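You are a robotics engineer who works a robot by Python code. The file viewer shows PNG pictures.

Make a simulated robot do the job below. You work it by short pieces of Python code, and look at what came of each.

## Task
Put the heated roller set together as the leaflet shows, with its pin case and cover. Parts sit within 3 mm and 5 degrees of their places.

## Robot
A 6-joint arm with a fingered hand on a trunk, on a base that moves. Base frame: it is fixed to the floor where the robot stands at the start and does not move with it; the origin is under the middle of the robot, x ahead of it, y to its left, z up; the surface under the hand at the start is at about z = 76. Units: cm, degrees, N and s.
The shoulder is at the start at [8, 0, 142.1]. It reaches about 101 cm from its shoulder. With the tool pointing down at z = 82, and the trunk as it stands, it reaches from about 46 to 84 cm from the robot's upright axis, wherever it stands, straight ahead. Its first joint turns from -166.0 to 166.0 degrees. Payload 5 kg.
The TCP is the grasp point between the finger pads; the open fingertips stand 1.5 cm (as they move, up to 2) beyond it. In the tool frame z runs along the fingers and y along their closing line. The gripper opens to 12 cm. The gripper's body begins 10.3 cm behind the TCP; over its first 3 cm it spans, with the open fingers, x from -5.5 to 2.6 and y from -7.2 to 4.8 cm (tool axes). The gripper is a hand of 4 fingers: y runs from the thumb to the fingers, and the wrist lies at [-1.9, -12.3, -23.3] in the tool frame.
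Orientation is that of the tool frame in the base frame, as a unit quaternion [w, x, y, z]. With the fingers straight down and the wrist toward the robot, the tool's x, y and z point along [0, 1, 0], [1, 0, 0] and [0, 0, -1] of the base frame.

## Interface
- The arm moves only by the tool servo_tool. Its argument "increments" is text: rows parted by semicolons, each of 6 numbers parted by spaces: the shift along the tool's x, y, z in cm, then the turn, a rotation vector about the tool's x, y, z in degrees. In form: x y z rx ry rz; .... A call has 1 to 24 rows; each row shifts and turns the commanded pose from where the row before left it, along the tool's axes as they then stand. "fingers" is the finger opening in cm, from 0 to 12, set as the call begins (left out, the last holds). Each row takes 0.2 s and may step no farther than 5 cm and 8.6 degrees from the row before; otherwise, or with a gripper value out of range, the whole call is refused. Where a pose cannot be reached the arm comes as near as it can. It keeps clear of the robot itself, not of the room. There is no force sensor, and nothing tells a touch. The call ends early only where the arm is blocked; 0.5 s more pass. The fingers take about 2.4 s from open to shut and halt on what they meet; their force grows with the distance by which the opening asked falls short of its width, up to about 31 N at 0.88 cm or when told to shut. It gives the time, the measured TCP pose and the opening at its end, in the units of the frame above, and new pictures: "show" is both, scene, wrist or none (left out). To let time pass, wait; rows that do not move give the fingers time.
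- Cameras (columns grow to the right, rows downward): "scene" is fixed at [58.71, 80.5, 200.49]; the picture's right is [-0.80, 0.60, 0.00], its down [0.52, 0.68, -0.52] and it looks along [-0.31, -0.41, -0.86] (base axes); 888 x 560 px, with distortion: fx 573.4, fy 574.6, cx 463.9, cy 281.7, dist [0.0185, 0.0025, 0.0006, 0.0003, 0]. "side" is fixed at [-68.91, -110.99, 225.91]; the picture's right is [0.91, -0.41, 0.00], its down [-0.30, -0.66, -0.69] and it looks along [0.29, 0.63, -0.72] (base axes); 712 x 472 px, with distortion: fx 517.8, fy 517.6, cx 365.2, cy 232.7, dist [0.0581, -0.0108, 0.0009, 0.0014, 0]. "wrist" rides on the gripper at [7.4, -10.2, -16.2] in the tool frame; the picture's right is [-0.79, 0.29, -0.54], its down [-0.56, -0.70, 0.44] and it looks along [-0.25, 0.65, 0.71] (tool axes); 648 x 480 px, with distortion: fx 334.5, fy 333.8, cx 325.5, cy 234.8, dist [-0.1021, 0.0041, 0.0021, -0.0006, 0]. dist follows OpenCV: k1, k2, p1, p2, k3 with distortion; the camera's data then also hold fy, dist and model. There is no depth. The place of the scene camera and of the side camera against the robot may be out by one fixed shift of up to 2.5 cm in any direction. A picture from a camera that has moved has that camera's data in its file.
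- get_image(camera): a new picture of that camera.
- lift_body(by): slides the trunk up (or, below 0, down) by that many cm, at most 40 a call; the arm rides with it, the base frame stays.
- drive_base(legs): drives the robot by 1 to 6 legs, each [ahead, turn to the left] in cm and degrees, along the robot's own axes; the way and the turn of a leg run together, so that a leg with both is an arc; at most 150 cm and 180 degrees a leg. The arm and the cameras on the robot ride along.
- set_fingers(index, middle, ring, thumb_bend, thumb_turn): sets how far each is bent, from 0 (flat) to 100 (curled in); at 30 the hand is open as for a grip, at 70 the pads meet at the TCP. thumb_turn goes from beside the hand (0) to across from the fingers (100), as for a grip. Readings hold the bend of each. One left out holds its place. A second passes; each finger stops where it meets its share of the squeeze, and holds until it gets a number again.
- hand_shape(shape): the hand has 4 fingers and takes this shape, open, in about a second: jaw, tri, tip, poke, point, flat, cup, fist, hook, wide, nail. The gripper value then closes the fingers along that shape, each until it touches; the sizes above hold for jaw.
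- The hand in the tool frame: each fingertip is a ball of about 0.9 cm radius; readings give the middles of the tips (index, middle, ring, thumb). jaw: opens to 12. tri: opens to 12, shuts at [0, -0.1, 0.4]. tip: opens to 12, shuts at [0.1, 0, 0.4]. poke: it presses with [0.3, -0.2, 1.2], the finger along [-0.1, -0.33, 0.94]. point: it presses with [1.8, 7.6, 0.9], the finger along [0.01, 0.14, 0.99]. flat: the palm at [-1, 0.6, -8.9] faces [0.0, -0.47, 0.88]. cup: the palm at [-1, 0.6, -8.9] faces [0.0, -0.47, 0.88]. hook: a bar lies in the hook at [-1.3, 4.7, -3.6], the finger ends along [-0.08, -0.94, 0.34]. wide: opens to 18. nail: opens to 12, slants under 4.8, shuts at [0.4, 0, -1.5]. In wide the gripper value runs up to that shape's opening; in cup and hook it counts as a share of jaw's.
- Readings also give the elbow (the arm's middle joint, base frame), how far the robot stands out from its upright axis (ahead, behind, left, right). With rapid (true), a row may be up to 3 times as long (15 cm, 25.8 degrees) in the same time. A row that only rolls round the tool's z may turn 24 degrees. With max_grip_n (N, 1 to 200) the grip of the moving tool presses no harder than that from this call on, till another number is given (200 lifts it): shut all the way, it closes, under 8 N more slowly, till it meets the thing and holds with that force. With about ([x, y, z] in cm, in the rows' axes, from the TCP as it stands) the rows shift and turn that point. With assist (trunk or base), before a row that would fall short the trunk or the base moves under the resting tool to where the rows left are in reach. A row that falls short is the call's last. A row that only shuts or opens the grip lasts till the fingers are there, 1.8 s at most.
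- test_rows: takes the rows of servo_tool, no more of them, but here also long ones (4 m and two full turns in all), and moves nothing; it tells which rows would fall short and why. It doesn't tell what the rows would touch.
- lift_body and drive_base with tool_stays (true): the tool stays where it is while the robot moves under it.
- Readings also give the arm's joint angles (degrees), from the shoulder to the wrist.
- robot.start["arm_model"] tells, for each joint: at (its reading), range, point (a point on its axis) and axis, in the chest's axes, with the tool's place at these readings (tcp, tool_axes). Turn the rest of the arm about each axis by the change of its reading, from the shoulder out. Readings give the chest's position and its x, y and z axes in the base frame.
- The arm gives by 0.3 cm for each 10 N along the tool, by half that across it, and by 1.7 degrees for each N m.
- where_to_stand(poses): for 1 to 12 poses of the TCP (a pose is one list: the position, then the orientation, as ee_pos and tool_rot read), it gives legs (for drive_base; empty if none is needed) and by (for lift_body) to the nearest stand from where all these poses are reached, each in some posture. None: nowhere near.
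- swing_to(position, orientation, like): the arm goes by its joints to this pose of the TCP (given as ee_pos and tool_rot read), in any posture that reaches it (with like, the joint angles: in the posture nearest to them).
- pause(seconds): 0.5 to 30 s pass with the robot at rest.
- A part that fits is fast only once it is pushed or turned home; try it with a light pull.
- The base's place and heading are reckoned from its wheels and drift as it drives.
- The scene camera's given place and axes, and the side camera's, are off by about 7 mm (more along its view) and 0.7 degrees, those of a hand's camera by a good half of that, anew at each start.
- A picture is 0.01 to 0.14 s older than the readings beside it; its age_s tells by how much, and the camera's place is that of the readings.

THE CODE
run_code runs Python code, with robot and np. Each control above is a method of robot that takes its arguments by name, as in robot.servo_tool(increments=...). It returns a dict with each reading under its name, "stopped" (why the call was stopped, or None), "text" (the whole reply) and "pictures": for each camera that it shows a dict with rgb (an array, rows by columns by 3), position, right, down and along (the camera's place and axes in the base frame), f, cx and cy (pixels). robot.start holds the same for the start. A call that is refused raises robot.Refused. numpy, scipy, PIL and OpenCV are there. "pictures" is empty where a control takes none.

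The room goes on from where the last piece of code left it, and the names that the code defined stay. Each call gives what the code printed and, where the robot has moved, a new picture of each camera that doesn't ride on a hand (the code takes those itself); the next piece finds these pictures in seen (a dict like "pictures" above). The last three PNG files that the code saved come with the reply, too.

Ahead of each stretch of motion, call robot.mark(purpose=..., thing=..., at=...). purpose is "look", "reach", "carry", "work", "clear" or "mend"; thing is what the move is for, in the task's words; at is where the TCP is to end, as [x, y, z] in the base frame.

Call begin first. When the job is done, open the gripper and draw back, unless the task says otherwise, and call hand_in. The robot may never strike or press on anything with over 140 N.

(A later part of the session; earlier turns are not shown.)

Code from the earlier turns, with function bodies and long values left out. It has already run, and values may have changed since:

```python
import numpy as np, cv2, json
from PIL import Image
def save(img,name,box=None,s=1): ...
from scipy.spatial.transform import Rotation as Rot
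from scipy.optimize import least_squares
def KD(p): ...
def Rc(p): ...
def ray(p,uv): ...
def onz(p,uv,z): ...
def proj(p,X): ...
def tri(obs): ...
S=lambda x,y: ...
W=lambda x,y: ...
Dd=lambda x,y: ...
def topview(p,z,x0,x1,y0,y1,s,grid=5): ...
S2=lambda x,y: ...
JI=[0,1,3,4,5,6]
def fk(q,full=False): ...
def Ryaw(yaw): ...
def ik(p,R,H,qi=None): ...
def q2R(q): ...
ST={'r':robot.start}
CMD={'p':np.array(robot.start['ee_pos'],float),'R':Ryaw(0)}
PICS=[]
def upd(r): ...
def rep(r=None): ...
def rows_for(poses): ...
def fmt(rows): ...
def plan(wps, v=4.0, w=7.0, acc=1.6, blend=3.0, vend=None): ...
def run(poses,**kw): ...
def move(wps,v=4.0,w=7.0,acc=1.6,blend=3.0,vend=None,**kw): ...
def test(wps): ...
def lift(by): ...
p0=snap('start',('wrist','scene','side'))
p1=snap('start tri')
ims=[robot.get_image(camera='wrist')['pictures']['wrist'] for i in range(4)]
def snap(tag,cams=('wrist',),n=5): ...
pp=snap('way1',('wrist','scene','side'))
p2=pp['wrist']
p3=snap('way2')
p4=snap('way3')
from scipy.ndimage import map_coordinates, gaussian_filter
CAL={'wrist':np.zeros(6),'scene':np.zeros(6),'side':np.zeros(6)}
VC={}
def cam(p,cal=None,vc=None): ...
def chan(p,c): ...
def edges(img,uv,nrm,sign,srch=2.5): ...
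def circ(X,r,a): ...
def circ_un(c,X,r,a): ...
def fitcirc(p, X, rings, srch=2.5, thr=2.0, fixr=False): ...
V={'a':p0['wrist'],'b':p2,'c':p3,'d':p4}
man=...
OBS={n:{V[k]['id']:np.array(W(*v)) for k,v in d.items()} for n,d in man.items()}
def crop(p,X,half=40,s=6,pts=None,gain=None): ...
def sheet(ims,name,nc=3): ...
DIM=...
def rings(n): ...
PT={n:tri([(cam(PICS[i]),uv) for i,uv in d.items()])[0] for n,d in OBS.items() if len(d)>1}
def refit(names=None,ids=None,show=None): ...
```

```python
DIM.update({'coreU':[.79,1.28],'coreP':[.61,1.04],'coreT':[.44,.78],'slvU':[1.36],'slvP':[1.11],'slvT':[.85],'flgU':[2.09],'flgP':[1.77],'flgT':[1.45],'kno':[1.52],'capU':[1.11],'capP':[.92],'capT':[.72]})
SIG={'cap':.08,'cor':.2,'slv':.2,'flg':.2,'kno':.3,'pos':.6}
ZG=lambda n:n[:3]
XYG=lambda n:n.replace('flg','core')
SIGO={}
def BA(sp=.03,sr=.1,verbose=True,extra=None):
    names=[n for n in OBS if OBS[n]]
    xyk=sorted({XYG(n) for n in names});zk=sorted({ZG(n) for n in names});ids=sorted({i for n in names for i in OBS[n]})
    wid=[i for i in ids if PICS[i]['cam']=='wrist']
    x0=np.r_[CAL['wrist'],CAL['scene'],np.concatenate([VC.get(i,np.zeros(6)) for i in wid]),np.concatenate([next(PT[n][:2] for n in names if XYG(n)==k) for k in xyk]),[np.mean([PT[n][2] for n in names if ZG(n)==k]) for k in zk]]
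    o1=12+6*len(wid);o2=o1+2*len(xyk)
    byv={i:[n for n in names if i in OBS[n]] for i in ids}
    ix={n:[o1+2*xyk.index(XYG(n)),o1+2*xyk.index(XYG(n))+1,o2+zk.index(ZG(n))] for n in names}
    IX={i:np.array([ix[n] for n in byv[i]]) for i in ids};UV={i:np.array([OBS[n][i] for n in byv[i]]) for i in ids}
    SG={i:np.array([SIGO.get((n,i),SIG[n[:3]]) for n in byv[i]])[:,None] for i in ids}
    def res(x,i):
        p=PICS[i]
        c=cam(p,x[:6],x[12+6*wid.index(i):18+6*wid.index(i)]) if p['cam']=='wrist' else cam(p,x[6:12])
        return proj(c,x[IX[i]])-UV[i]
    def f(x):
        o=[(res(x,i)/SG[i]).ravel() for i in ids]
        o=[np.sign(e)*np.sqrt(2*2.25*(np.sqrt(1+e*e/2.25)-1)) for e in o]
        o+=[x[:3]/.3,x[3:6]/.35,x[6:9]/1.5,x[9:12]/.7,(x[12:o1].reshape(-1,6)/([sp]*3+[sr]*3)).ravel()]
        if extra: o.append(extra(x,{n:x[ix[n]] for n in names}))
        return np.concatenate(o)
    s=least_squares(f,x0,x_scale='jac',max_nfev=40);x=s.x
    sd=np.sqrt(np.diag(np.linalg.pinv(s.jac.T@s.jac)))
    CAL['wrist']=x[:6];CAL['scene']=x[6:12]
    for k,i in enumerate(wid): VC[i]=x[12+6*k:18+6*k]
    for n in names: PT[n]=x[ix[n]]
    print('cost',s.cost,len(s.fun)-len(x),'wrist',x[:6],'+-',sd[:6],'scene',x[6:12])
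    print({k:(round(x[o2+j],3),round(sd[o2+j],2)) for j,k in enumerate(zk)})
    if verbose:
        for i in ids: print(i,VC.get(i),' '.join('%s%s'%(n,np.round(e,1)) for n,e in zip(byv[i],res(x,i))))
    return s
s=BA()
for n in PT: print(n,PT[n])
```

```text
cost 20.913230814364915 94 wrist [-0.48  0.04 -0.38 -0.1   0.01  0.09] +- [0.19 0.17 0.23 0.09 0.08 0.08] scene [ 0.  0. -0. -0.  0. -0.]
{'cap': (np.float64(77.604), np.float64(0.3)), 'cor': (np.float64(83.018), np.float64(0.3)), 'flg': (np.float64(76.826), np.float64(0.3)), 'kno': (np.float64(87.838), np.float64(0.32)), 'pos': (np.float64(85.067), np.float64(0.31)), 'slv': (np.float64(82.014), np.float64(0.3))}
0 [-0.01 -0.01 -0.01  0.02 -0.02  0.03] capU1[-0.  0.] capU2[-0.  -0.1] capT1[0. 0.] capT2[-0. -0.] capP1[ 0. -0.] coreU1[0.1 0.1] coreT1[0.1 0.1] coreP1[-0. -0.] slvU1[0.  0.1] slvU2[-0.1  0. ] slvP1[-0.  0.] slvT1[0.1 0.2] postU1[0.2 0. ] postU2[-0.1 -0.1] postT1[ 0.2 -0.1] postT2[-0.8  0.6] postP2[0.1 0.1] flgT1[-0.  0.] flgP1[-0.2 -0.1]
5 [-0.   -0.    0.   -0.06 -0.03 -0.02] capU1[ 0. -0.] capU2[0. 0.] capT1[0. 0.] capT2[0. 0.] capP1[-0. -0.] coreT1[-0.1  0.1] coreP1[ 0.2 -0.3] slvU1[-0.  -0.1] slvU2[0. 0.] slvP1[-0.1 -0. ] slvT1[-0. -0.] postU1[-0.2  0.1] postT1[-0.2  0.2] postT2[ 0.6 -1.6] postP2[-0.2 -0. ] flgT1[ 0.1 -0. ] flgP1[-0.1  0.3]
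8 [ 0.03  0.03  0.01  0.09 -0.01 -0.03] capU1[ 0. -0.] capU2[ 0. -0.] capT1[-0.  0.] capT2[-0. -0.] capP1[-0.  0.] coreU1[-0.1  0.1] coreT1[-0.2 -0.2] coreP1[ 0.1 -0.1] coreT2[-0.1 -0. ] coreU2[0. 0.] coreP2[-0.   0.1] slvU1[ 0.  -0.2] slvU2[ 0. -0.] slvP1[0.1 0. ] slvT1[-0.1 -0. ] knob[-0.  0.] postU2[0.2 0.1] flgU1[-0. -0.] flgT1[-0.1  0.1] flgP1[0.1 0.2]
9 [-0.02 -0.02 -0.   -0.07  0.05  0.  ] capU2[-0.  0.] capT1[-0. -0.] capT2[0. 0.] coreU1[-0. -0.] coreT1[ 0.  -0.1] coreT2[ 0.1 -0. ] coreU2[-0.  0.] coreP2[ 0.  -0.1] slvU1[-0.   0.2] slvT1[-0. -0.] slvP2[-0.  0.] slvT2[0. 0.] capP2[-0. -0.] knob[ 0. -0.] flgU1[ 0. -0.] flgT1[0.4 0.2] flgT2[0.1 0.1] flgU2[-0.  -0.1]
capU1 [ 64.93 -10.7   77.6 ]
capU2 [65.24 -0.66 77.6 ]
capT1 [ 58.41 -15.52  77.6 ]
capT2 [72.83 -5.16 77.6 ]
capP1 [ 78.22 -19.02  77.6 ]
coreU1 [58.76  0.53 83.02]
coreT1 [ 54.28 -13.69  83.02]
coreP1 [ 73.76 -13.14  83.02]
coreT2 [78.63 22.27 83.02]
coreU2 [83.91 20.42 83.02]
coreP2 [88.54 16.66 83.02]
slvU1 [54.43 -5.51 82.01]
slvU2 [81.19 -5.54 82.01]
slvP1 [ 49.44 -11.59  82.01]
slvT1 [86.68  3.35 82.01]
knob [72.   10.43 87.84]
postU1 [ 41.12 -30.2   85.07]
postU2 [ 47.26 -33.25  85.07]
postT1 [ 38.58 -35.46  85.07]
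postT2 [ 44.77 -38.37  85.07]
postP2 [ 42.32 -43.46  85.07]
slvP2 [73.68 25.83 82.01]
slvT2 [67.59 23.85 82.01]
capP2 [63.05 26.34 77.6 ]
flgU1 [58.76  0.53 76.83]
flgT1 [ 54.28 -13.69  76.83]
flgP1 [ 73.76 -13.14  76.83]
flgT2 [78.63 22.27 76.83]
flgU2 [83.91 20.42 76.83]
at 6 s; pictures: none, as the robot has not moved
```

```python
CT=np.mean([p['eR'].T@(p['position']-p['ee']) for p in PICS if p['cam']=='wrist'],0)
CR=Rot.from_matrix([p['eR'].T@Rc(p) for p in PICS if p['cam']=='wrist']).mean().as_matrix()
print(CT,CR,[p['eR'].T@(p['position']-p['ee']) for p in (p1,p2,p3,p4)])
def toolcam(p,cal=None):
    cal=CAL['wrist'] if cal is None else cal
    q=dict(p);q['position']=CT+CR@cal[:3];R=CR@Rot.from_rotvec(np.radians(cal[3:])).as_matrix();q['right'],q['down'],q['along']=R.T;return q
def ball(c,X,r,n=40):
    d=X-c['position'];D=np.linalg.norm(d);d=d/D;a=np.cross(d,[0,0,1]);a/=np.linalg.norm(a);b=np.cross(d,a);t=np.linspace(0,6.283,n)
    return proj(c,X-d*r*r/D+r*np.sqrt(1-(r/D)**2)*(np.outer(np.cos(t),a)+np.outer(np.sin(t),b)))
print([p['tips'] for p in (p1,p2,p3,p4)])
tp=np.mean([p['tips'] for p in (p3,p4)],0)
ims=[]
for p,t in ((p4,tp),(p1,p1['tips'])):
  for k in (0,3):
    ims.append(crop(p,proj(toolcam(p),t[k])[0],45,7,[np.vstack([ball(toolcam(p,c),t[j],.9) for j in (0,1,3)]) for c in (np.zeros(6),CAL['wrist'])]))
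sheet(ims,'a.png',2)
sc=snap('s',('scene','side'))
save(sc['scene']['rgb'],'b.png',(160,120,310,310),6)
```

```text
[  7.42 -10.18 -16.23] [[-0.79 -0.56 -0.25]
 [ 0.29 -0.7   0.65]
 [-0.54  0.44  0.71]] [array([  7.46, -10.15, -16.19]), array([  7.4 , -10.21, -16.25]), array([  7.32, -10.3 , -16.26]), array([  7.48, -10.05, -16.25])]
[array([[ 1.06,  6.78,  0.46],
       [-1.  ,  6.93,  0.49],
       [-3.29, -0.83, -6.32],
       [-0.04, -6.99,  0.13]]), array([[ 1.06,  3.66,  0.47],
       [-1.2 ,  3.61,  0.45],
       [-3.33, -0.84, -6.6 ],
       [ 0.04, -3.87,  0.39]]), array([[ 1.11,  3.74,  0.44],
       [-1.2 ,  3.61,  0.45],
       [-3.34, -0.79, -6.55],
       [ 0.04, -3.65,  0.24]]), array([[ 1.11,  3.74,  0.44],
       [-1.2 ,  3.61,  0.45],
       [-3.34, -0.79, -6.55],
       [ 0.04, -3.65,  0.24]])]
Traceback (most recent call last):
  File "code11", line 16, in <module>
    ims.append(crop(p,proj(toolcam(p),t[k])[0],45,7,[np.vstack([ball(toolcam(p,c),t[j],.9) for j in (0,1,3)]) for c in (np.zeros(6),CAL['wrist'])]))
               ~~~~^^^^^^^^^^^^^^^^^^^^^^^^^^^^^^^^^^^^^^^^^^^^^^^^^^^^^^^^^^^^^^^^^^^^^^^^^^^^^^^^^^^^^^^^^^^^^^^^^^^^^^^^^^^^^^^^^^^^^^^^^^^^^^^^
  File "code8", line 82, in crop
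    im=cv2.warpAffine(p['f32'],M,(2*half*s,2*half*s),flags=cv2.INTER_CUBIC)
                      ~^^^^^^^
KeyError: 'f32'
at 6 s; pictures: none, as the robot has not moved
```

```python
p1['f32']=p1['rgb'].astype(np.float32)
CT0=np.array([7.4,-10.2,-16.2])
for p in (p0['wrist'],p1,p2,p3,p4):
    Rt=Rc(p)@CR.T;pt=p['position']-Rt@CT
    print('cam-derived - cmd',pt-p['cmdp'],np.degrees(Rot.from_matrix(Rt@p['cmdR'].T).as_rotvec()),' read - cmd',p['ee']-p['cmdp'],np.degrees(Rot.from_matrix(p['eR']@p['cmdR'].T).as_rotvec()))
    a,b=fk(np.array(p['q'])[JI]);print('   fk',a+p['chest']-p['cmdp'],np.degrees(Rot.from_matrix(b@p['cmdR'].T).as_rotvec()))
ims=[]
for p,t in ((p4,tp),(p1,p1['tips'])):
  for k in (0,3):
    ims.append(crop(p,proj(toolcam(p),t[k])[0],45,7,[np.vstack([ball(toolcam(p,c),t[j],.9) for j in (0,1,3)]) for c in (np.zeros(6),CAL['wrist'])]))
sheet(ims,'a.png',2)
sc=snap('s',('scene','side'))
save(sc['scene']['rgb'],'b.png',(160,120,310,310),6)
```

```text
cam-derived - cmd [ 0.05  0.03 -0.03] [-0.01 -0.03  0.02]  read - cmd [0. 0. 0.] [0. 0. 0.]
   fk [ 0.05  0.05 -0.1 ] [0.07 0.05 0.09]
cam-derived - cmd [ 0.04  0.03 -0.03] [-0.02 -0.04  0.  ]  read - cmd [0. 0. 0.] [0. 0. 0.]
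   fk [ 0.05 -0.01 -0.09] [-0.03  0.03 -0.01]
cam-derived - cmd [-0.06  0.05 -0.02] [-0.22 -0.11  0.22]  read - cmd [ 0.    0.04 -0.01] [-0.28 -0.2   0.21]
   fk [-0.02 -0.01 -0.05] [-0.31 -0.06  0.12]
cam-derived - cmd [-0.09 -0.04 -0.03] [-0.4  -0.1  -0.01]  read - cmd [ 0.03  0.08 -0.09] [-0.25 -0.06 -0.03]
   fk [-0.04 -0.01 -0.07] [-0.28  0.04 -0.12]
cam-derived - cmd [0.11 0.18 0.02] [-0.35 -0.09 -0.01]  read - cmd [-0.02  0.08  0.  ] [-0.49 -0.02  0.05]
   fk [0.09 0.09 0.05] [-0.35 -0.03 -0.09]
at 6 s; pictures: a.png, b.png
```

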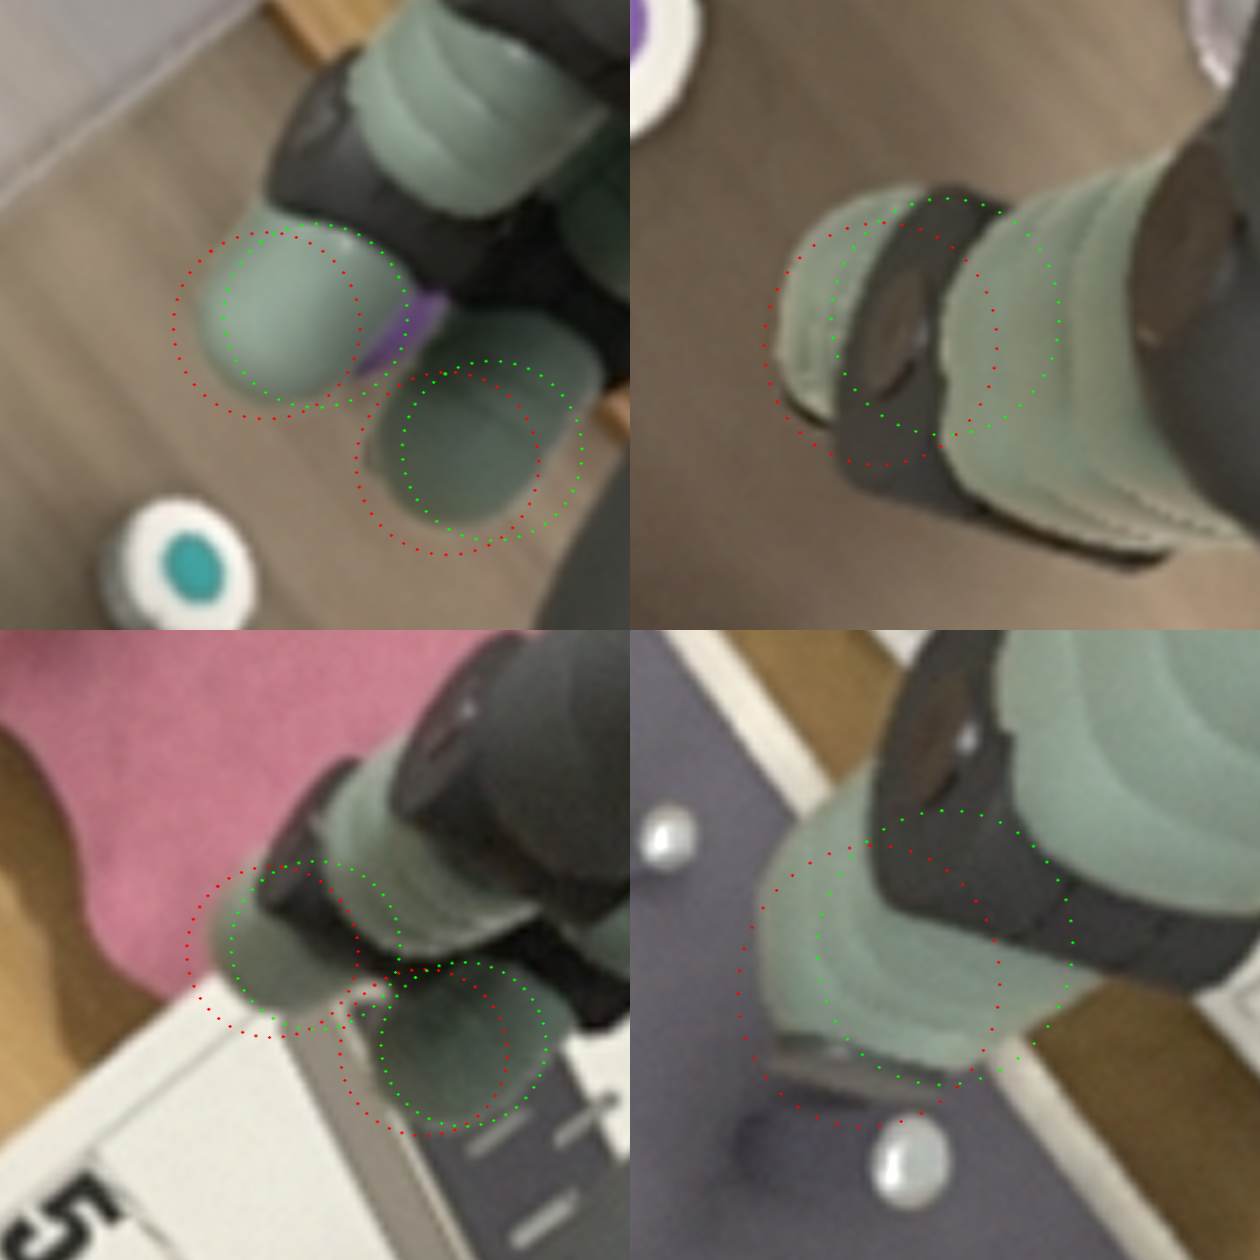

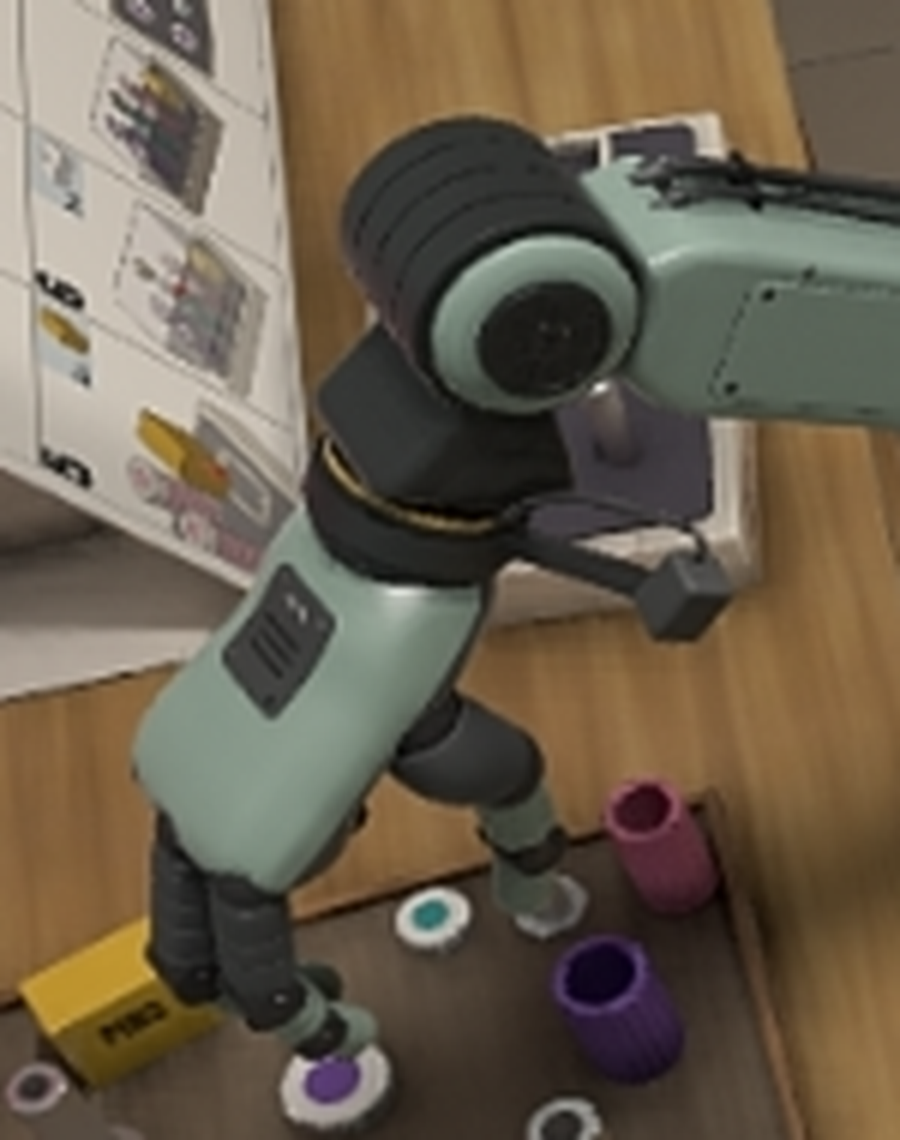

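```python
TIPOBS=[]
def croppx(p,t,x,y,half=45,s=7): return proj(toolcam(p),t)[0]-half+np.array([x,y])/s
TIPOBS.append((tp[0],croppx(p4,tp[0],283,322),1.5));TIPOBS.append((tp[1],croppx(p4,tp[0],458,447),1.5))
TIPOBS.append((p1['tips'][0],croppx(p1,p1['tips'][0],288,312),2));TIPOBS.append((p1['tips'][1],croppx(p1,p1['tips'][0],445,420),2))
def extra(x,pt):
    c=toolcam(p4,x[:6]);return np.concatenate([(proj(c,X)[0]-uv)/s for X,uv,s in TIPOBS])
s=BA(.05,.1,False,extra);print(PT['coreU1'])
robot.mark(purpose='reach',thing='large roller core',at=[58.9,0.3,82.3])
lift(-9)
p5=snap('above U1')
save(p5['rgb'],'a.png',s=2)
```

```text
cost 20.91956927886313 102 wrist [-0.21 -0.   -0.45 -0.13  0.02  0.11] +- [0.07 0.07 0.19 0.1  0.08 0.09] scene [-0.  0.  0. -0.  0. -0.]
{'cap': (np.float64(77.807), np.float64(0.18)), 'cor': (np.float64(83.22), np.float64(0.17)), 'flg': (np.float64(77.027), np.float64(0.18)), 'kno': (np.float64(88.048), np.float64(0.2)), 'pos': (np.float64(85.277), np.float64(0.19)), 'slv': (np.float64(82.215), np.float64(0.17))}
[58.81  0.35 83.22]
t 7.4 pos [59.21, 0.13, 88.09] err [0.01 0.13 0.09] rot err [-0.32 -0.17 -0.19] w 5.51 H 133.13 stop None q [3.7, 8.8, 0.0, 119.3, 4.4, -91.3, -6.2]
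at 7 s; pictures: scene, side, a.png
```

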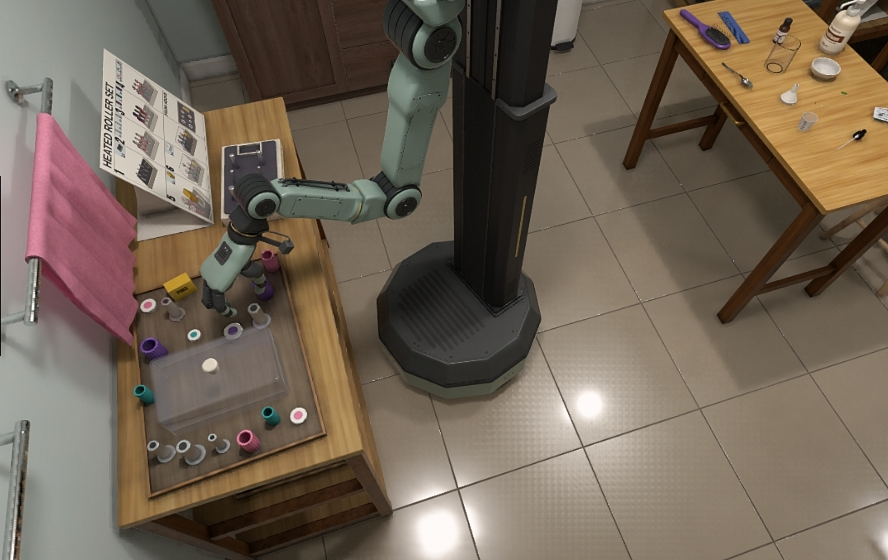

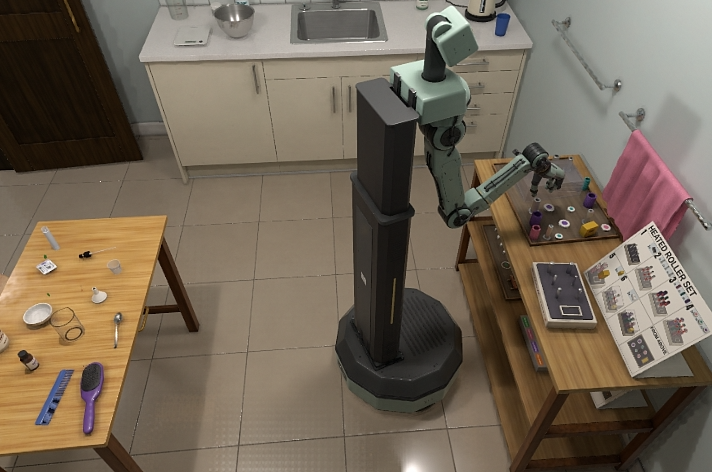

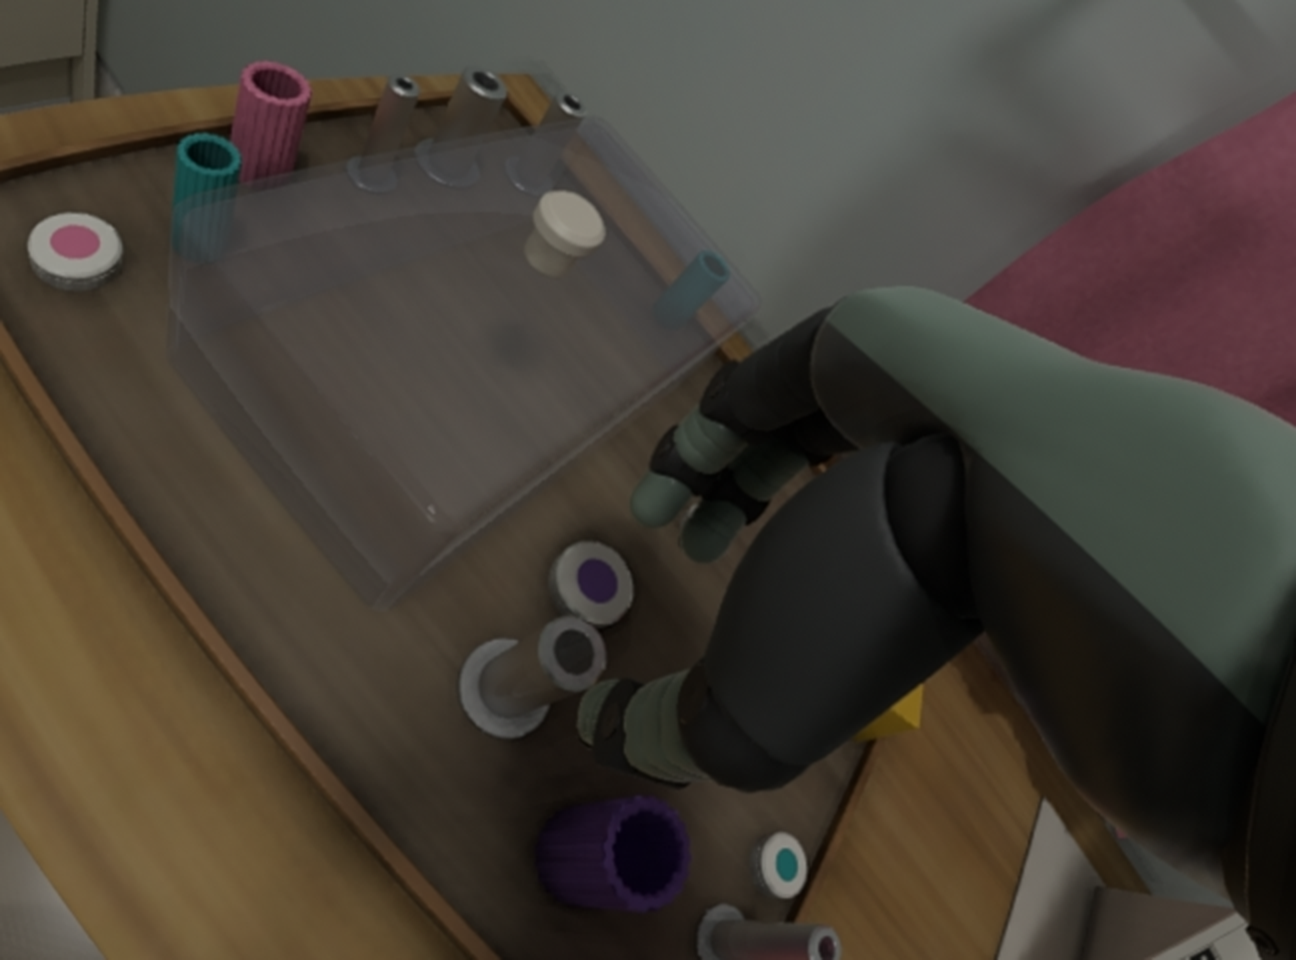

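```python
HM=np.zeros((480,648),np.uint8)
cv2.fillPoly(HM,[(np.array([(1296,410),(1090,350),(900,275),(830,295),(720,355),(660,430),(620,500),(600,560),(565,690),(575,770),(680,795),(770,800),(980,650),(1060,790),(1210,890),(1220,960),(1296,960)])/2).astype(np.int32)],1)
def visible(p,X,r,mask=HM):
    c=cam(p)
    if (np.array(X)-c['position'])@c['along']<5: return False
    uv=proj(c,circ(X,r,np.linspace(0,6.28,16)))
    h,w=p['rgb'].shape[:2]
    if uv.min()<3 or uv[:,0].max()>w-4 or uv[:,1].max()>h-4: return False
    if np.linalg.norm(np.cross(ray(c,uv[0])[0],(X-c['position'])/np.linalg.norm(X-c['position'])))>.3: return False
    return p['cam']!='wrist' or mask[uv[:,1].astype(int),uv[:,0].astype(int)].sum()<=1
GONE=set()
def addview(p,names=None,show=None,skip=()):
    ims=[];ok=[]
    for n in (names or list(OBS)):
        if n in GONE or n in skip or n.startswith('post') or (n.startswith('flg') and not names): continue
        rg=rings(n)
        if not names and not visible(p,PT[n],rg[0][0]): continue
        f=fitcirc(p,PT[n],rg,srch=3)
        if f is None: continue
        good=abs(f['r'][0]-rg[0][0])<.06 and f['rms']<(.13 if n[:3]=='cap' else .3) and np.linalg.norm(f['uv']-proj(cam(p),PT[n])[0])<4 and f['n']>30
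        if good: OBS[n][p['id']]=f['uv'];ok.append('%s%s'%(n,np.round(f['uv']-proj(cam(p),PT[n])[0],1)))
        if show: ims.append(crop(p,f['X'],24,4,[f['E']] if good else [[],f['E']]))
    print(p['id'],*ok)
    if show and ims: sheet(ims,show,6)
addview(p5,show='a.png');addview(p5,['flgU1'])
s=BA(.06,.1,True,extra);print(PT['coreU1'])
```

```text
12 capT1[-0.8  0.4] coreT2[-1.4  0.8] coreP2[-1.   0.8] slvT1[-0.8  0.9] slvP2[-1.1  0.8] slvT2[-1.  1.] capP2[-1.2  0.9] knob[-1.   0.8]
12 flgU1[-0.7  0.9]
cost 23.86577420984133 120 wrist [-0.2   0.02 -0.37 -0.09  0.03  0.09] +- [0.06 0.07 0.2  0.09 0.08 0.09] scene [ 0. -0.  0.  0.  0. -0.]
{'cap': (np.float64(77.698), np.float64(0.19)), 'cor': (np.float64(83.12), np.float64(0.18)), 'flg': (np.float64(76.926), np.float64(0.19)), 'kno': (np.float64(87.965), np.float64(0.19)), 'pos': (np.float64(85.186), np.float64(0.2)), 'slv': (np.float64(82.119), np.float64(0.18))}
0 [-0.04 -0.03 -0.01  0.02 -0.    0.04] capU1[-0.  0.] capU2[-0.  -0.1] capT1[0. 0.] capT2[-0. -0.] capP1[0. 0.] coreU1[0.1 0.1] coreT1[0.1 0.1] coreP1[-0. -0.] slvU1[-0.  0.] slvU2[-0.1  0. ] slvP1[-0. -0.] slvT1[0.1 0.2] postU1[0.1 0. ] postU2[-0.1 -0.1] postT1[ 0.2 -0.1] postT2[-0.8  0.6] postP2[0.1 0.1] flgT1[-0.  0.] flgP1[-0.2 -0.1]
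5 [ 0.04  0.01 -0.01 -0.05 -0.01 -0.01] capU1[ 0. -0.] capU2[0. 0.] capT1[-0.  0.] capT2[-0.  0.] capP1[-0. -0.] coreT1[-0.1  0.1] coreP1[ 0.2 -0.2] slvU1[ 0.  -0.1] slvU2[-0.  0.] slvP1[-0. -0.] slvT1[0. 0.] postU1[-0.2  0.1] postT1[-0.2  0.2] postT2[ 0.6 -1.6] postP2[-0.2 -0. ] flgT1[ 0.1 -0. ] flgP1[-0.1  0.3]
8 [ 0.03  0.05 -0.    0.08  0.02 -0.02] capU1[ 0. -0.] capU2[ 0.1 -0. ] capT1[-0.  0.] capT2[-0. -0.] capP1[-0.  0.] coreU1[-0.   0.1] coreT1[-0.2 -0.2] coreP1[ 0.1 -0.1] coreT2[-0.2 -0.1] coreU2[ 0. -0.] coreP2[-0.   0.1] slvU1[ 0.  -0.1] slvU2[ 0.1 -0. ] slvP1[0.1 0. ] slvT1[-0.  0.] knob[-0. -0.] postU2[0.2 0.1] flgU1[ 0. -0.] flgT1[-0.1  0. ] flgP1[0.1 0.1]
9 [-0.06 -0.02 -0.02 -0.04  0.08  0.03] capU2[-0.  0.] capT1[-0. -0.] capT2[0. 0.] coreU1[-0. -0.] coreT1[ 0.  -0.1] coreT2[-0.  0.] coreU2[-0.   0.1] coreP2[ 0.1 -0. ] slvU1[-0.   0.2] slvT1[0. 0.] slvP2[0. 0.] slvT2[0. 0.] capP2[-0. -0.] knob[ 0. -0.] flgU1[ 0. -0.] flgT1[0.4 0.2] flgT2[0.  0.1] flgU2[ 0. -0.]
12 [ 0.03  0.    0.05 -0.02 -0.09 -0.06] capT1[0. 0.] coreT2[0.2 0. ] coreP2[-0.  -0.1] slvT1[-0.1 -0.2] slvP2[-0. -0.] slvT2[-0. -0.] capP2[0. 0.] knob[0. 0.] flgU1[-0.1 -0. ]
[58.85  0.32 83.12]
at 7 s; pictures: a.png
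```

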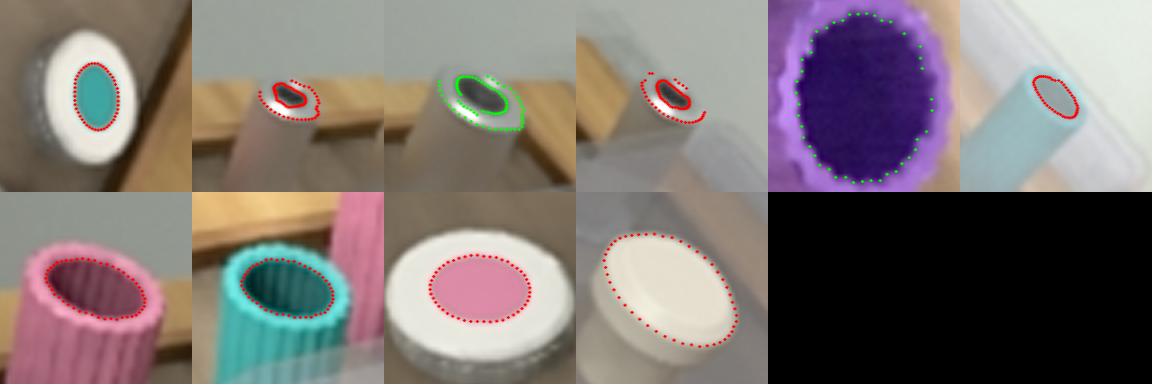

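```python
def truepose(p):
    c=cam(p);t=toolcam(p);R=Rc(c)@Rc(t).T;return c['position']-R@t['position'],R
def errs(p):
    a,R=truepose(p);return a-p['cmdp'],np.degrees(Rot.from_matrix(R@p['cmdR'].T).as_rotvec())
for p in (p0['wrist'],p2,p3,p4,p5): print(errs(p))
def intool(p,X):
    a,R=truepose(p);return R.T@(np.array(X)-a)
yaw=4;R=Ryaw(yaw)
tgt=PT['coreU1']-R@[-.05,-.15,-.7]-errs(p5)[0]*[1,1,0];print(tgt)
move([(tgt+[0,0,2.5],yaw),(tgt,yaw)],v=2.5,acc=1.0,fingers=4.2)
p6=snap('at U1');addview(p6);addview(p6,['flgU1']);BA(.06,.1,False,extra)
print(errs(p6),intool(p6,PT['coreU1']),p6['tips'])
save(p6['rgb'],'a.png',(200,180,460,420),5)
```

```text
(array([ 0.01, -0.  , -0.05]), array([ 0.01, -0.03,  0.06]))
(array([-0.02,  0.06, -0.02]), array([-0.28, -0.12,  0.21]))
(array([-0.06,  0.01, -0.04]), array([-0.32, -0.08, -0.03]))
(array([ 0.05,  0.15, -0.  ]), array([-0.39, -0.01,  0.02]))
(array([0.04, 0.15, 0.06]), array([-0.22, -0.04,  0.  ]))
[58.96  0.23 82.42]
t 8.7 pos [59.03, 0.33, 82.48] err [0.07 0.1  0.06] rot err [-0.16 -0.01 -0.19] w 4.13 H 133.13 stop None q [3.6, 4.7, 0.0, 114.0, 4.4, -82.0, -6.8]
13 capT1[ 0.9 -1. ] coreP2[ 0.8 -2.2] slvT1[ 1.1 -1.7] slvT2[ 0.5 -3.5] capP2[ 0.3 -3.4] knob[ 0.7 -2.7]
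13 flgU1[ 0.1 -1.9]
cost 31.030647913717342 134 wrist [-0.2   0.01 -0.46 -0.11  0.01  0.1 ] +- [0.06 0.07 0.2  0.09 0.07 0.09] scene [ 0.  0.  0. -0.  0. -0.]
{'cap': (np.float64(77.828), np.float64(0.18)), 'cor': (np.float64(83.237), np.float64(0.17)), 'flg': (np.float64(77.039), np.float64(0.18)), 'kno': (np.float64(88.029), np.float64(0.17)), 'pos': (np.float64(85.292), np.float64(0.2)), 'slv': (np.float64(82.246), np.float64(0.18))}
(array([-0.02,  0.08,  0.02]), array([-0.21,  0.09, -0.02])) [ 0.06 -0.14 -0.79] [[ 1.04  3.    0.52]
 [-1.15  3.03  0.49]
 [-3.34 -0.79 -6.55]
 [ 0.07 -3.05  0.44]]
at 9 s; pictures: scene, side, a.png
```

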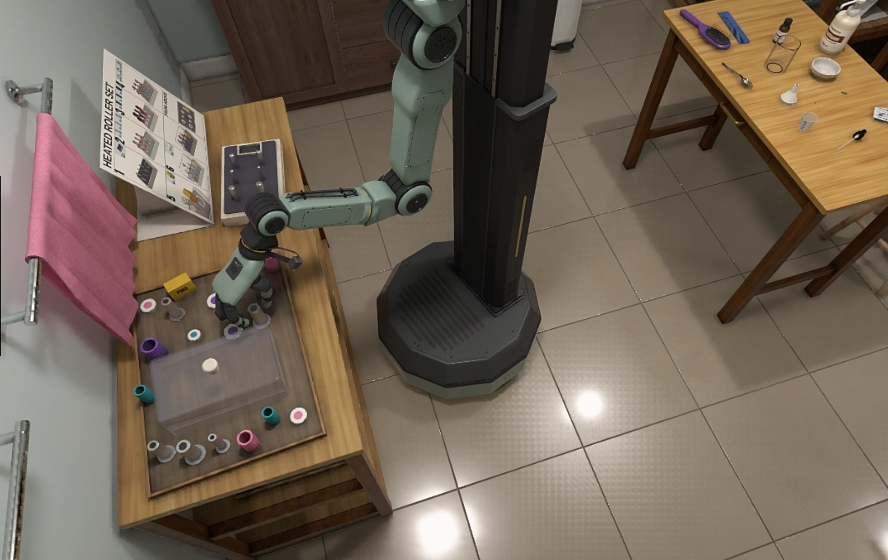

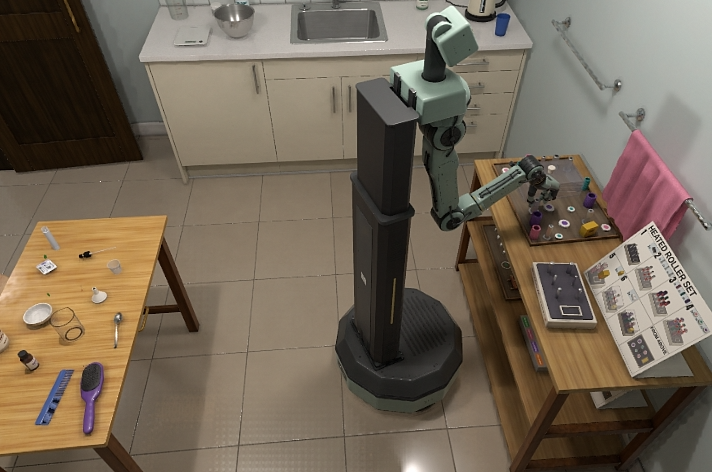

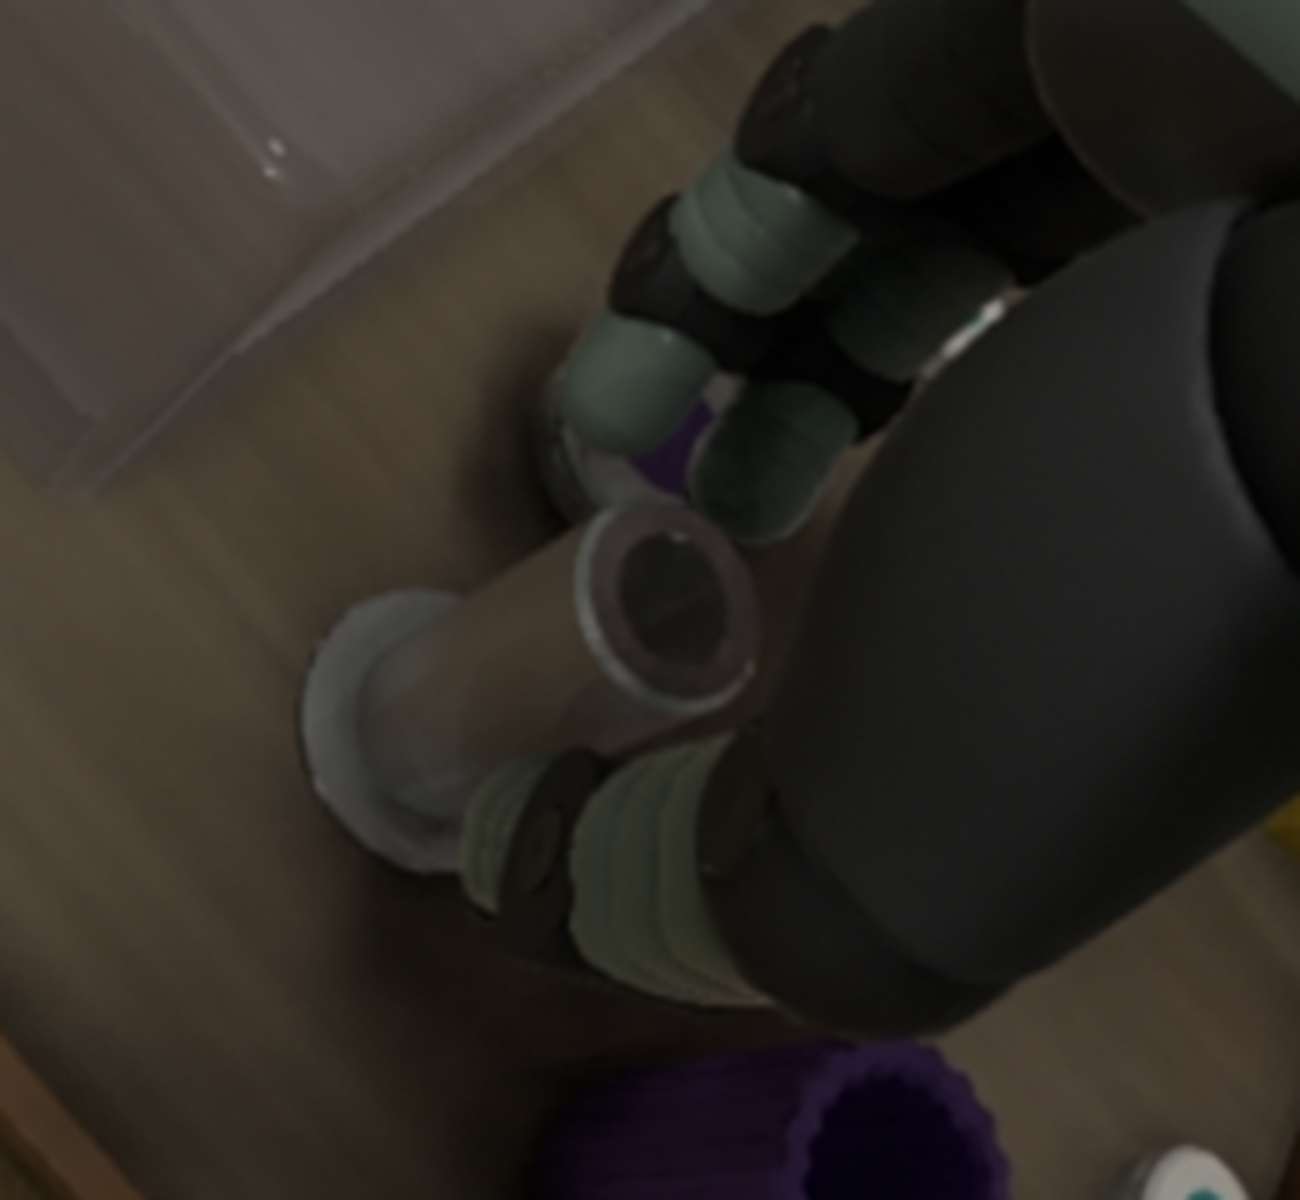

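```python
print(VC[13])
def grip(w=0,n=None,rows=1):
    kw={} if n is None else {'max_grip_n':n}
    r=upd(robot.servo_tool(increments='; '.join(['0 0 0 0 0 0']*rows),fingers=w,**kw));rep();print(r['fingertips']);return r
r=grip(0,7);print(r['text'])
p7=snap('held U1')
sheet([crop(p,(315,315),65,5) for p in (p6,p7)],'a.png',2)
```

```text
[-0.05 -0.08 -0.13 -0.04  0.06  0.07]
t 10.0 pos [59.04, 0.3, 82.38] err [ 0.08  0.07 -0.04] rot err [-0.32 -0.17 -0.19] w 1.79 H 133.13 stop None q [3.5, 4.7, 0.0, 114.0, 4.3, -82.0, -6.8]
[[1.15, 1.61, 0.56], [-1.19, 1.56, 0.47], [-3.34, -0.79, -6.55], [0.02, -2.44, 0.44]]
time_s: 10.0
ee_pos: [59.04, 0.3, 82.38]
tool_rot: [0.003, 0.683, 0.73, -0.001]
gripper_width: 1.79
shape: tri
bend: [65.0, 66.0, 95.0, 61.0, 100.0]
fingertips: [[1.15, 1.61, 0.56], [-1.19, 1.56, 0.47], [-3.34, -0.79, -6.55], [0.02, -2.44, 0.44]]
joint angles: [3.5, 4.7, 0.0, 114.0, 4.3, -82.0, -6.8]
elbow: [14.99, -0.42, 92.75]
joints allow a turn about the tool's z of: [90.0, -90.0]
trunk travel left (down, up): [-61.0, 23.0]
robot x, y, heading: [0.02, 0.03, 0.0]
stands out: [65.4, 29.6, 33.8, 33.8]
chest position: [-0.07, -0.05, 133.13]
chest axes: [[1.0, 0.0, -0.0001], [0.0, 1.0, 0.0], [0.0001, 0.0, 1.0]]
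at 10 s; pictures: scene, side, a.png
```

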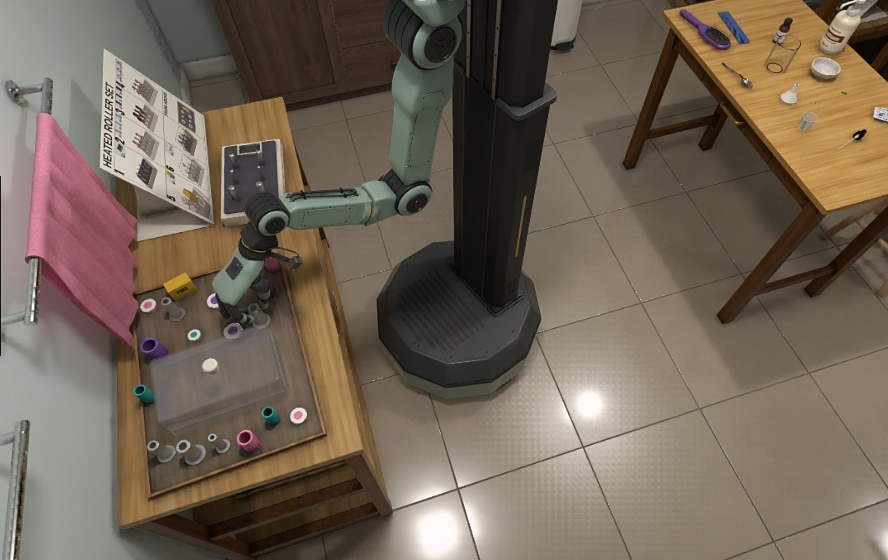

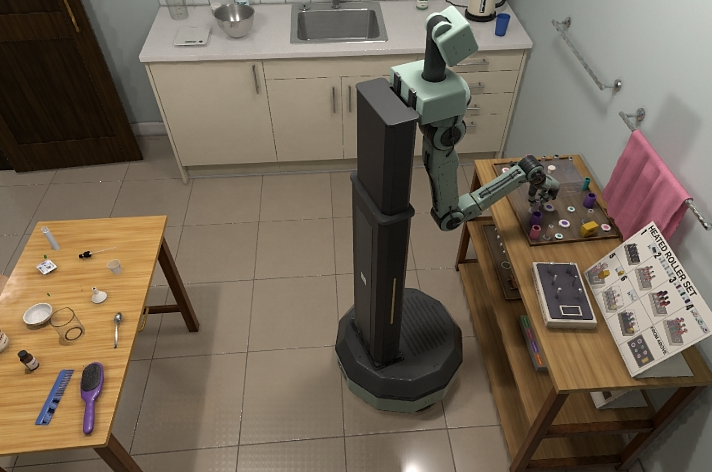

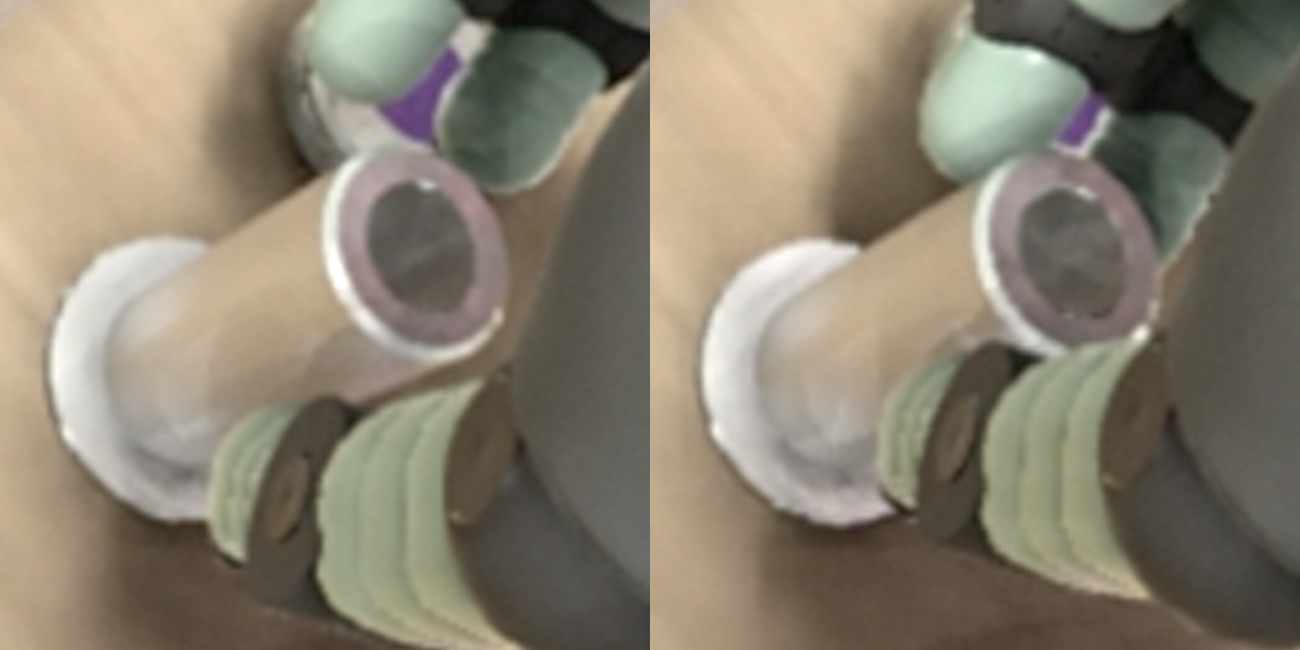

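```python
addview(p7);HELD={'top':intool(p7,PT['coreU1']),'flg':intool(p7,PT['flgU1'])};print(HELD)
GONE|={'coreU1','flgU1'}
robot.mark(purpose='carry',thing='large roller core',at=[47.4,-33.3,85.5])
c=CMD['p'].copy()
move([(c+[0,0,9],4),((53,-16,96),-10),((47.45,-33.3,97),-25)],blend=5)
p8=snap('over U2')
save(p8['rgb'],'a.png',s=2)
Image.fromarray(crop(p8,(290,370),110,5)).save('b.png')
```

```text
14 capT1[ 0.5 -0.9] coreP2[ 0.5 -1.7] slvT1[ 0.7 -1.4] slvT2[ 0.4 -2.8] capP2[ 0.1 -2.7] knob[ 0.7 -2.3]
{'top': array([-0.02, -0.22, -0.59]), 'flg': array([ 0.  , -0.23,  5.6 ])}
t 13.5 pos [47.23, -32.98, 96.88] err [-0.22  0.32 -0.12] rot err [ 0.16 -0.04  0.09] w 1.78 H 133.13 stop None q [47.4, 18.4, 0.0, 123.9, 14.1, -107.0, -14.0]
at 13 s; pictures: scene, side, a.png, b.png
```

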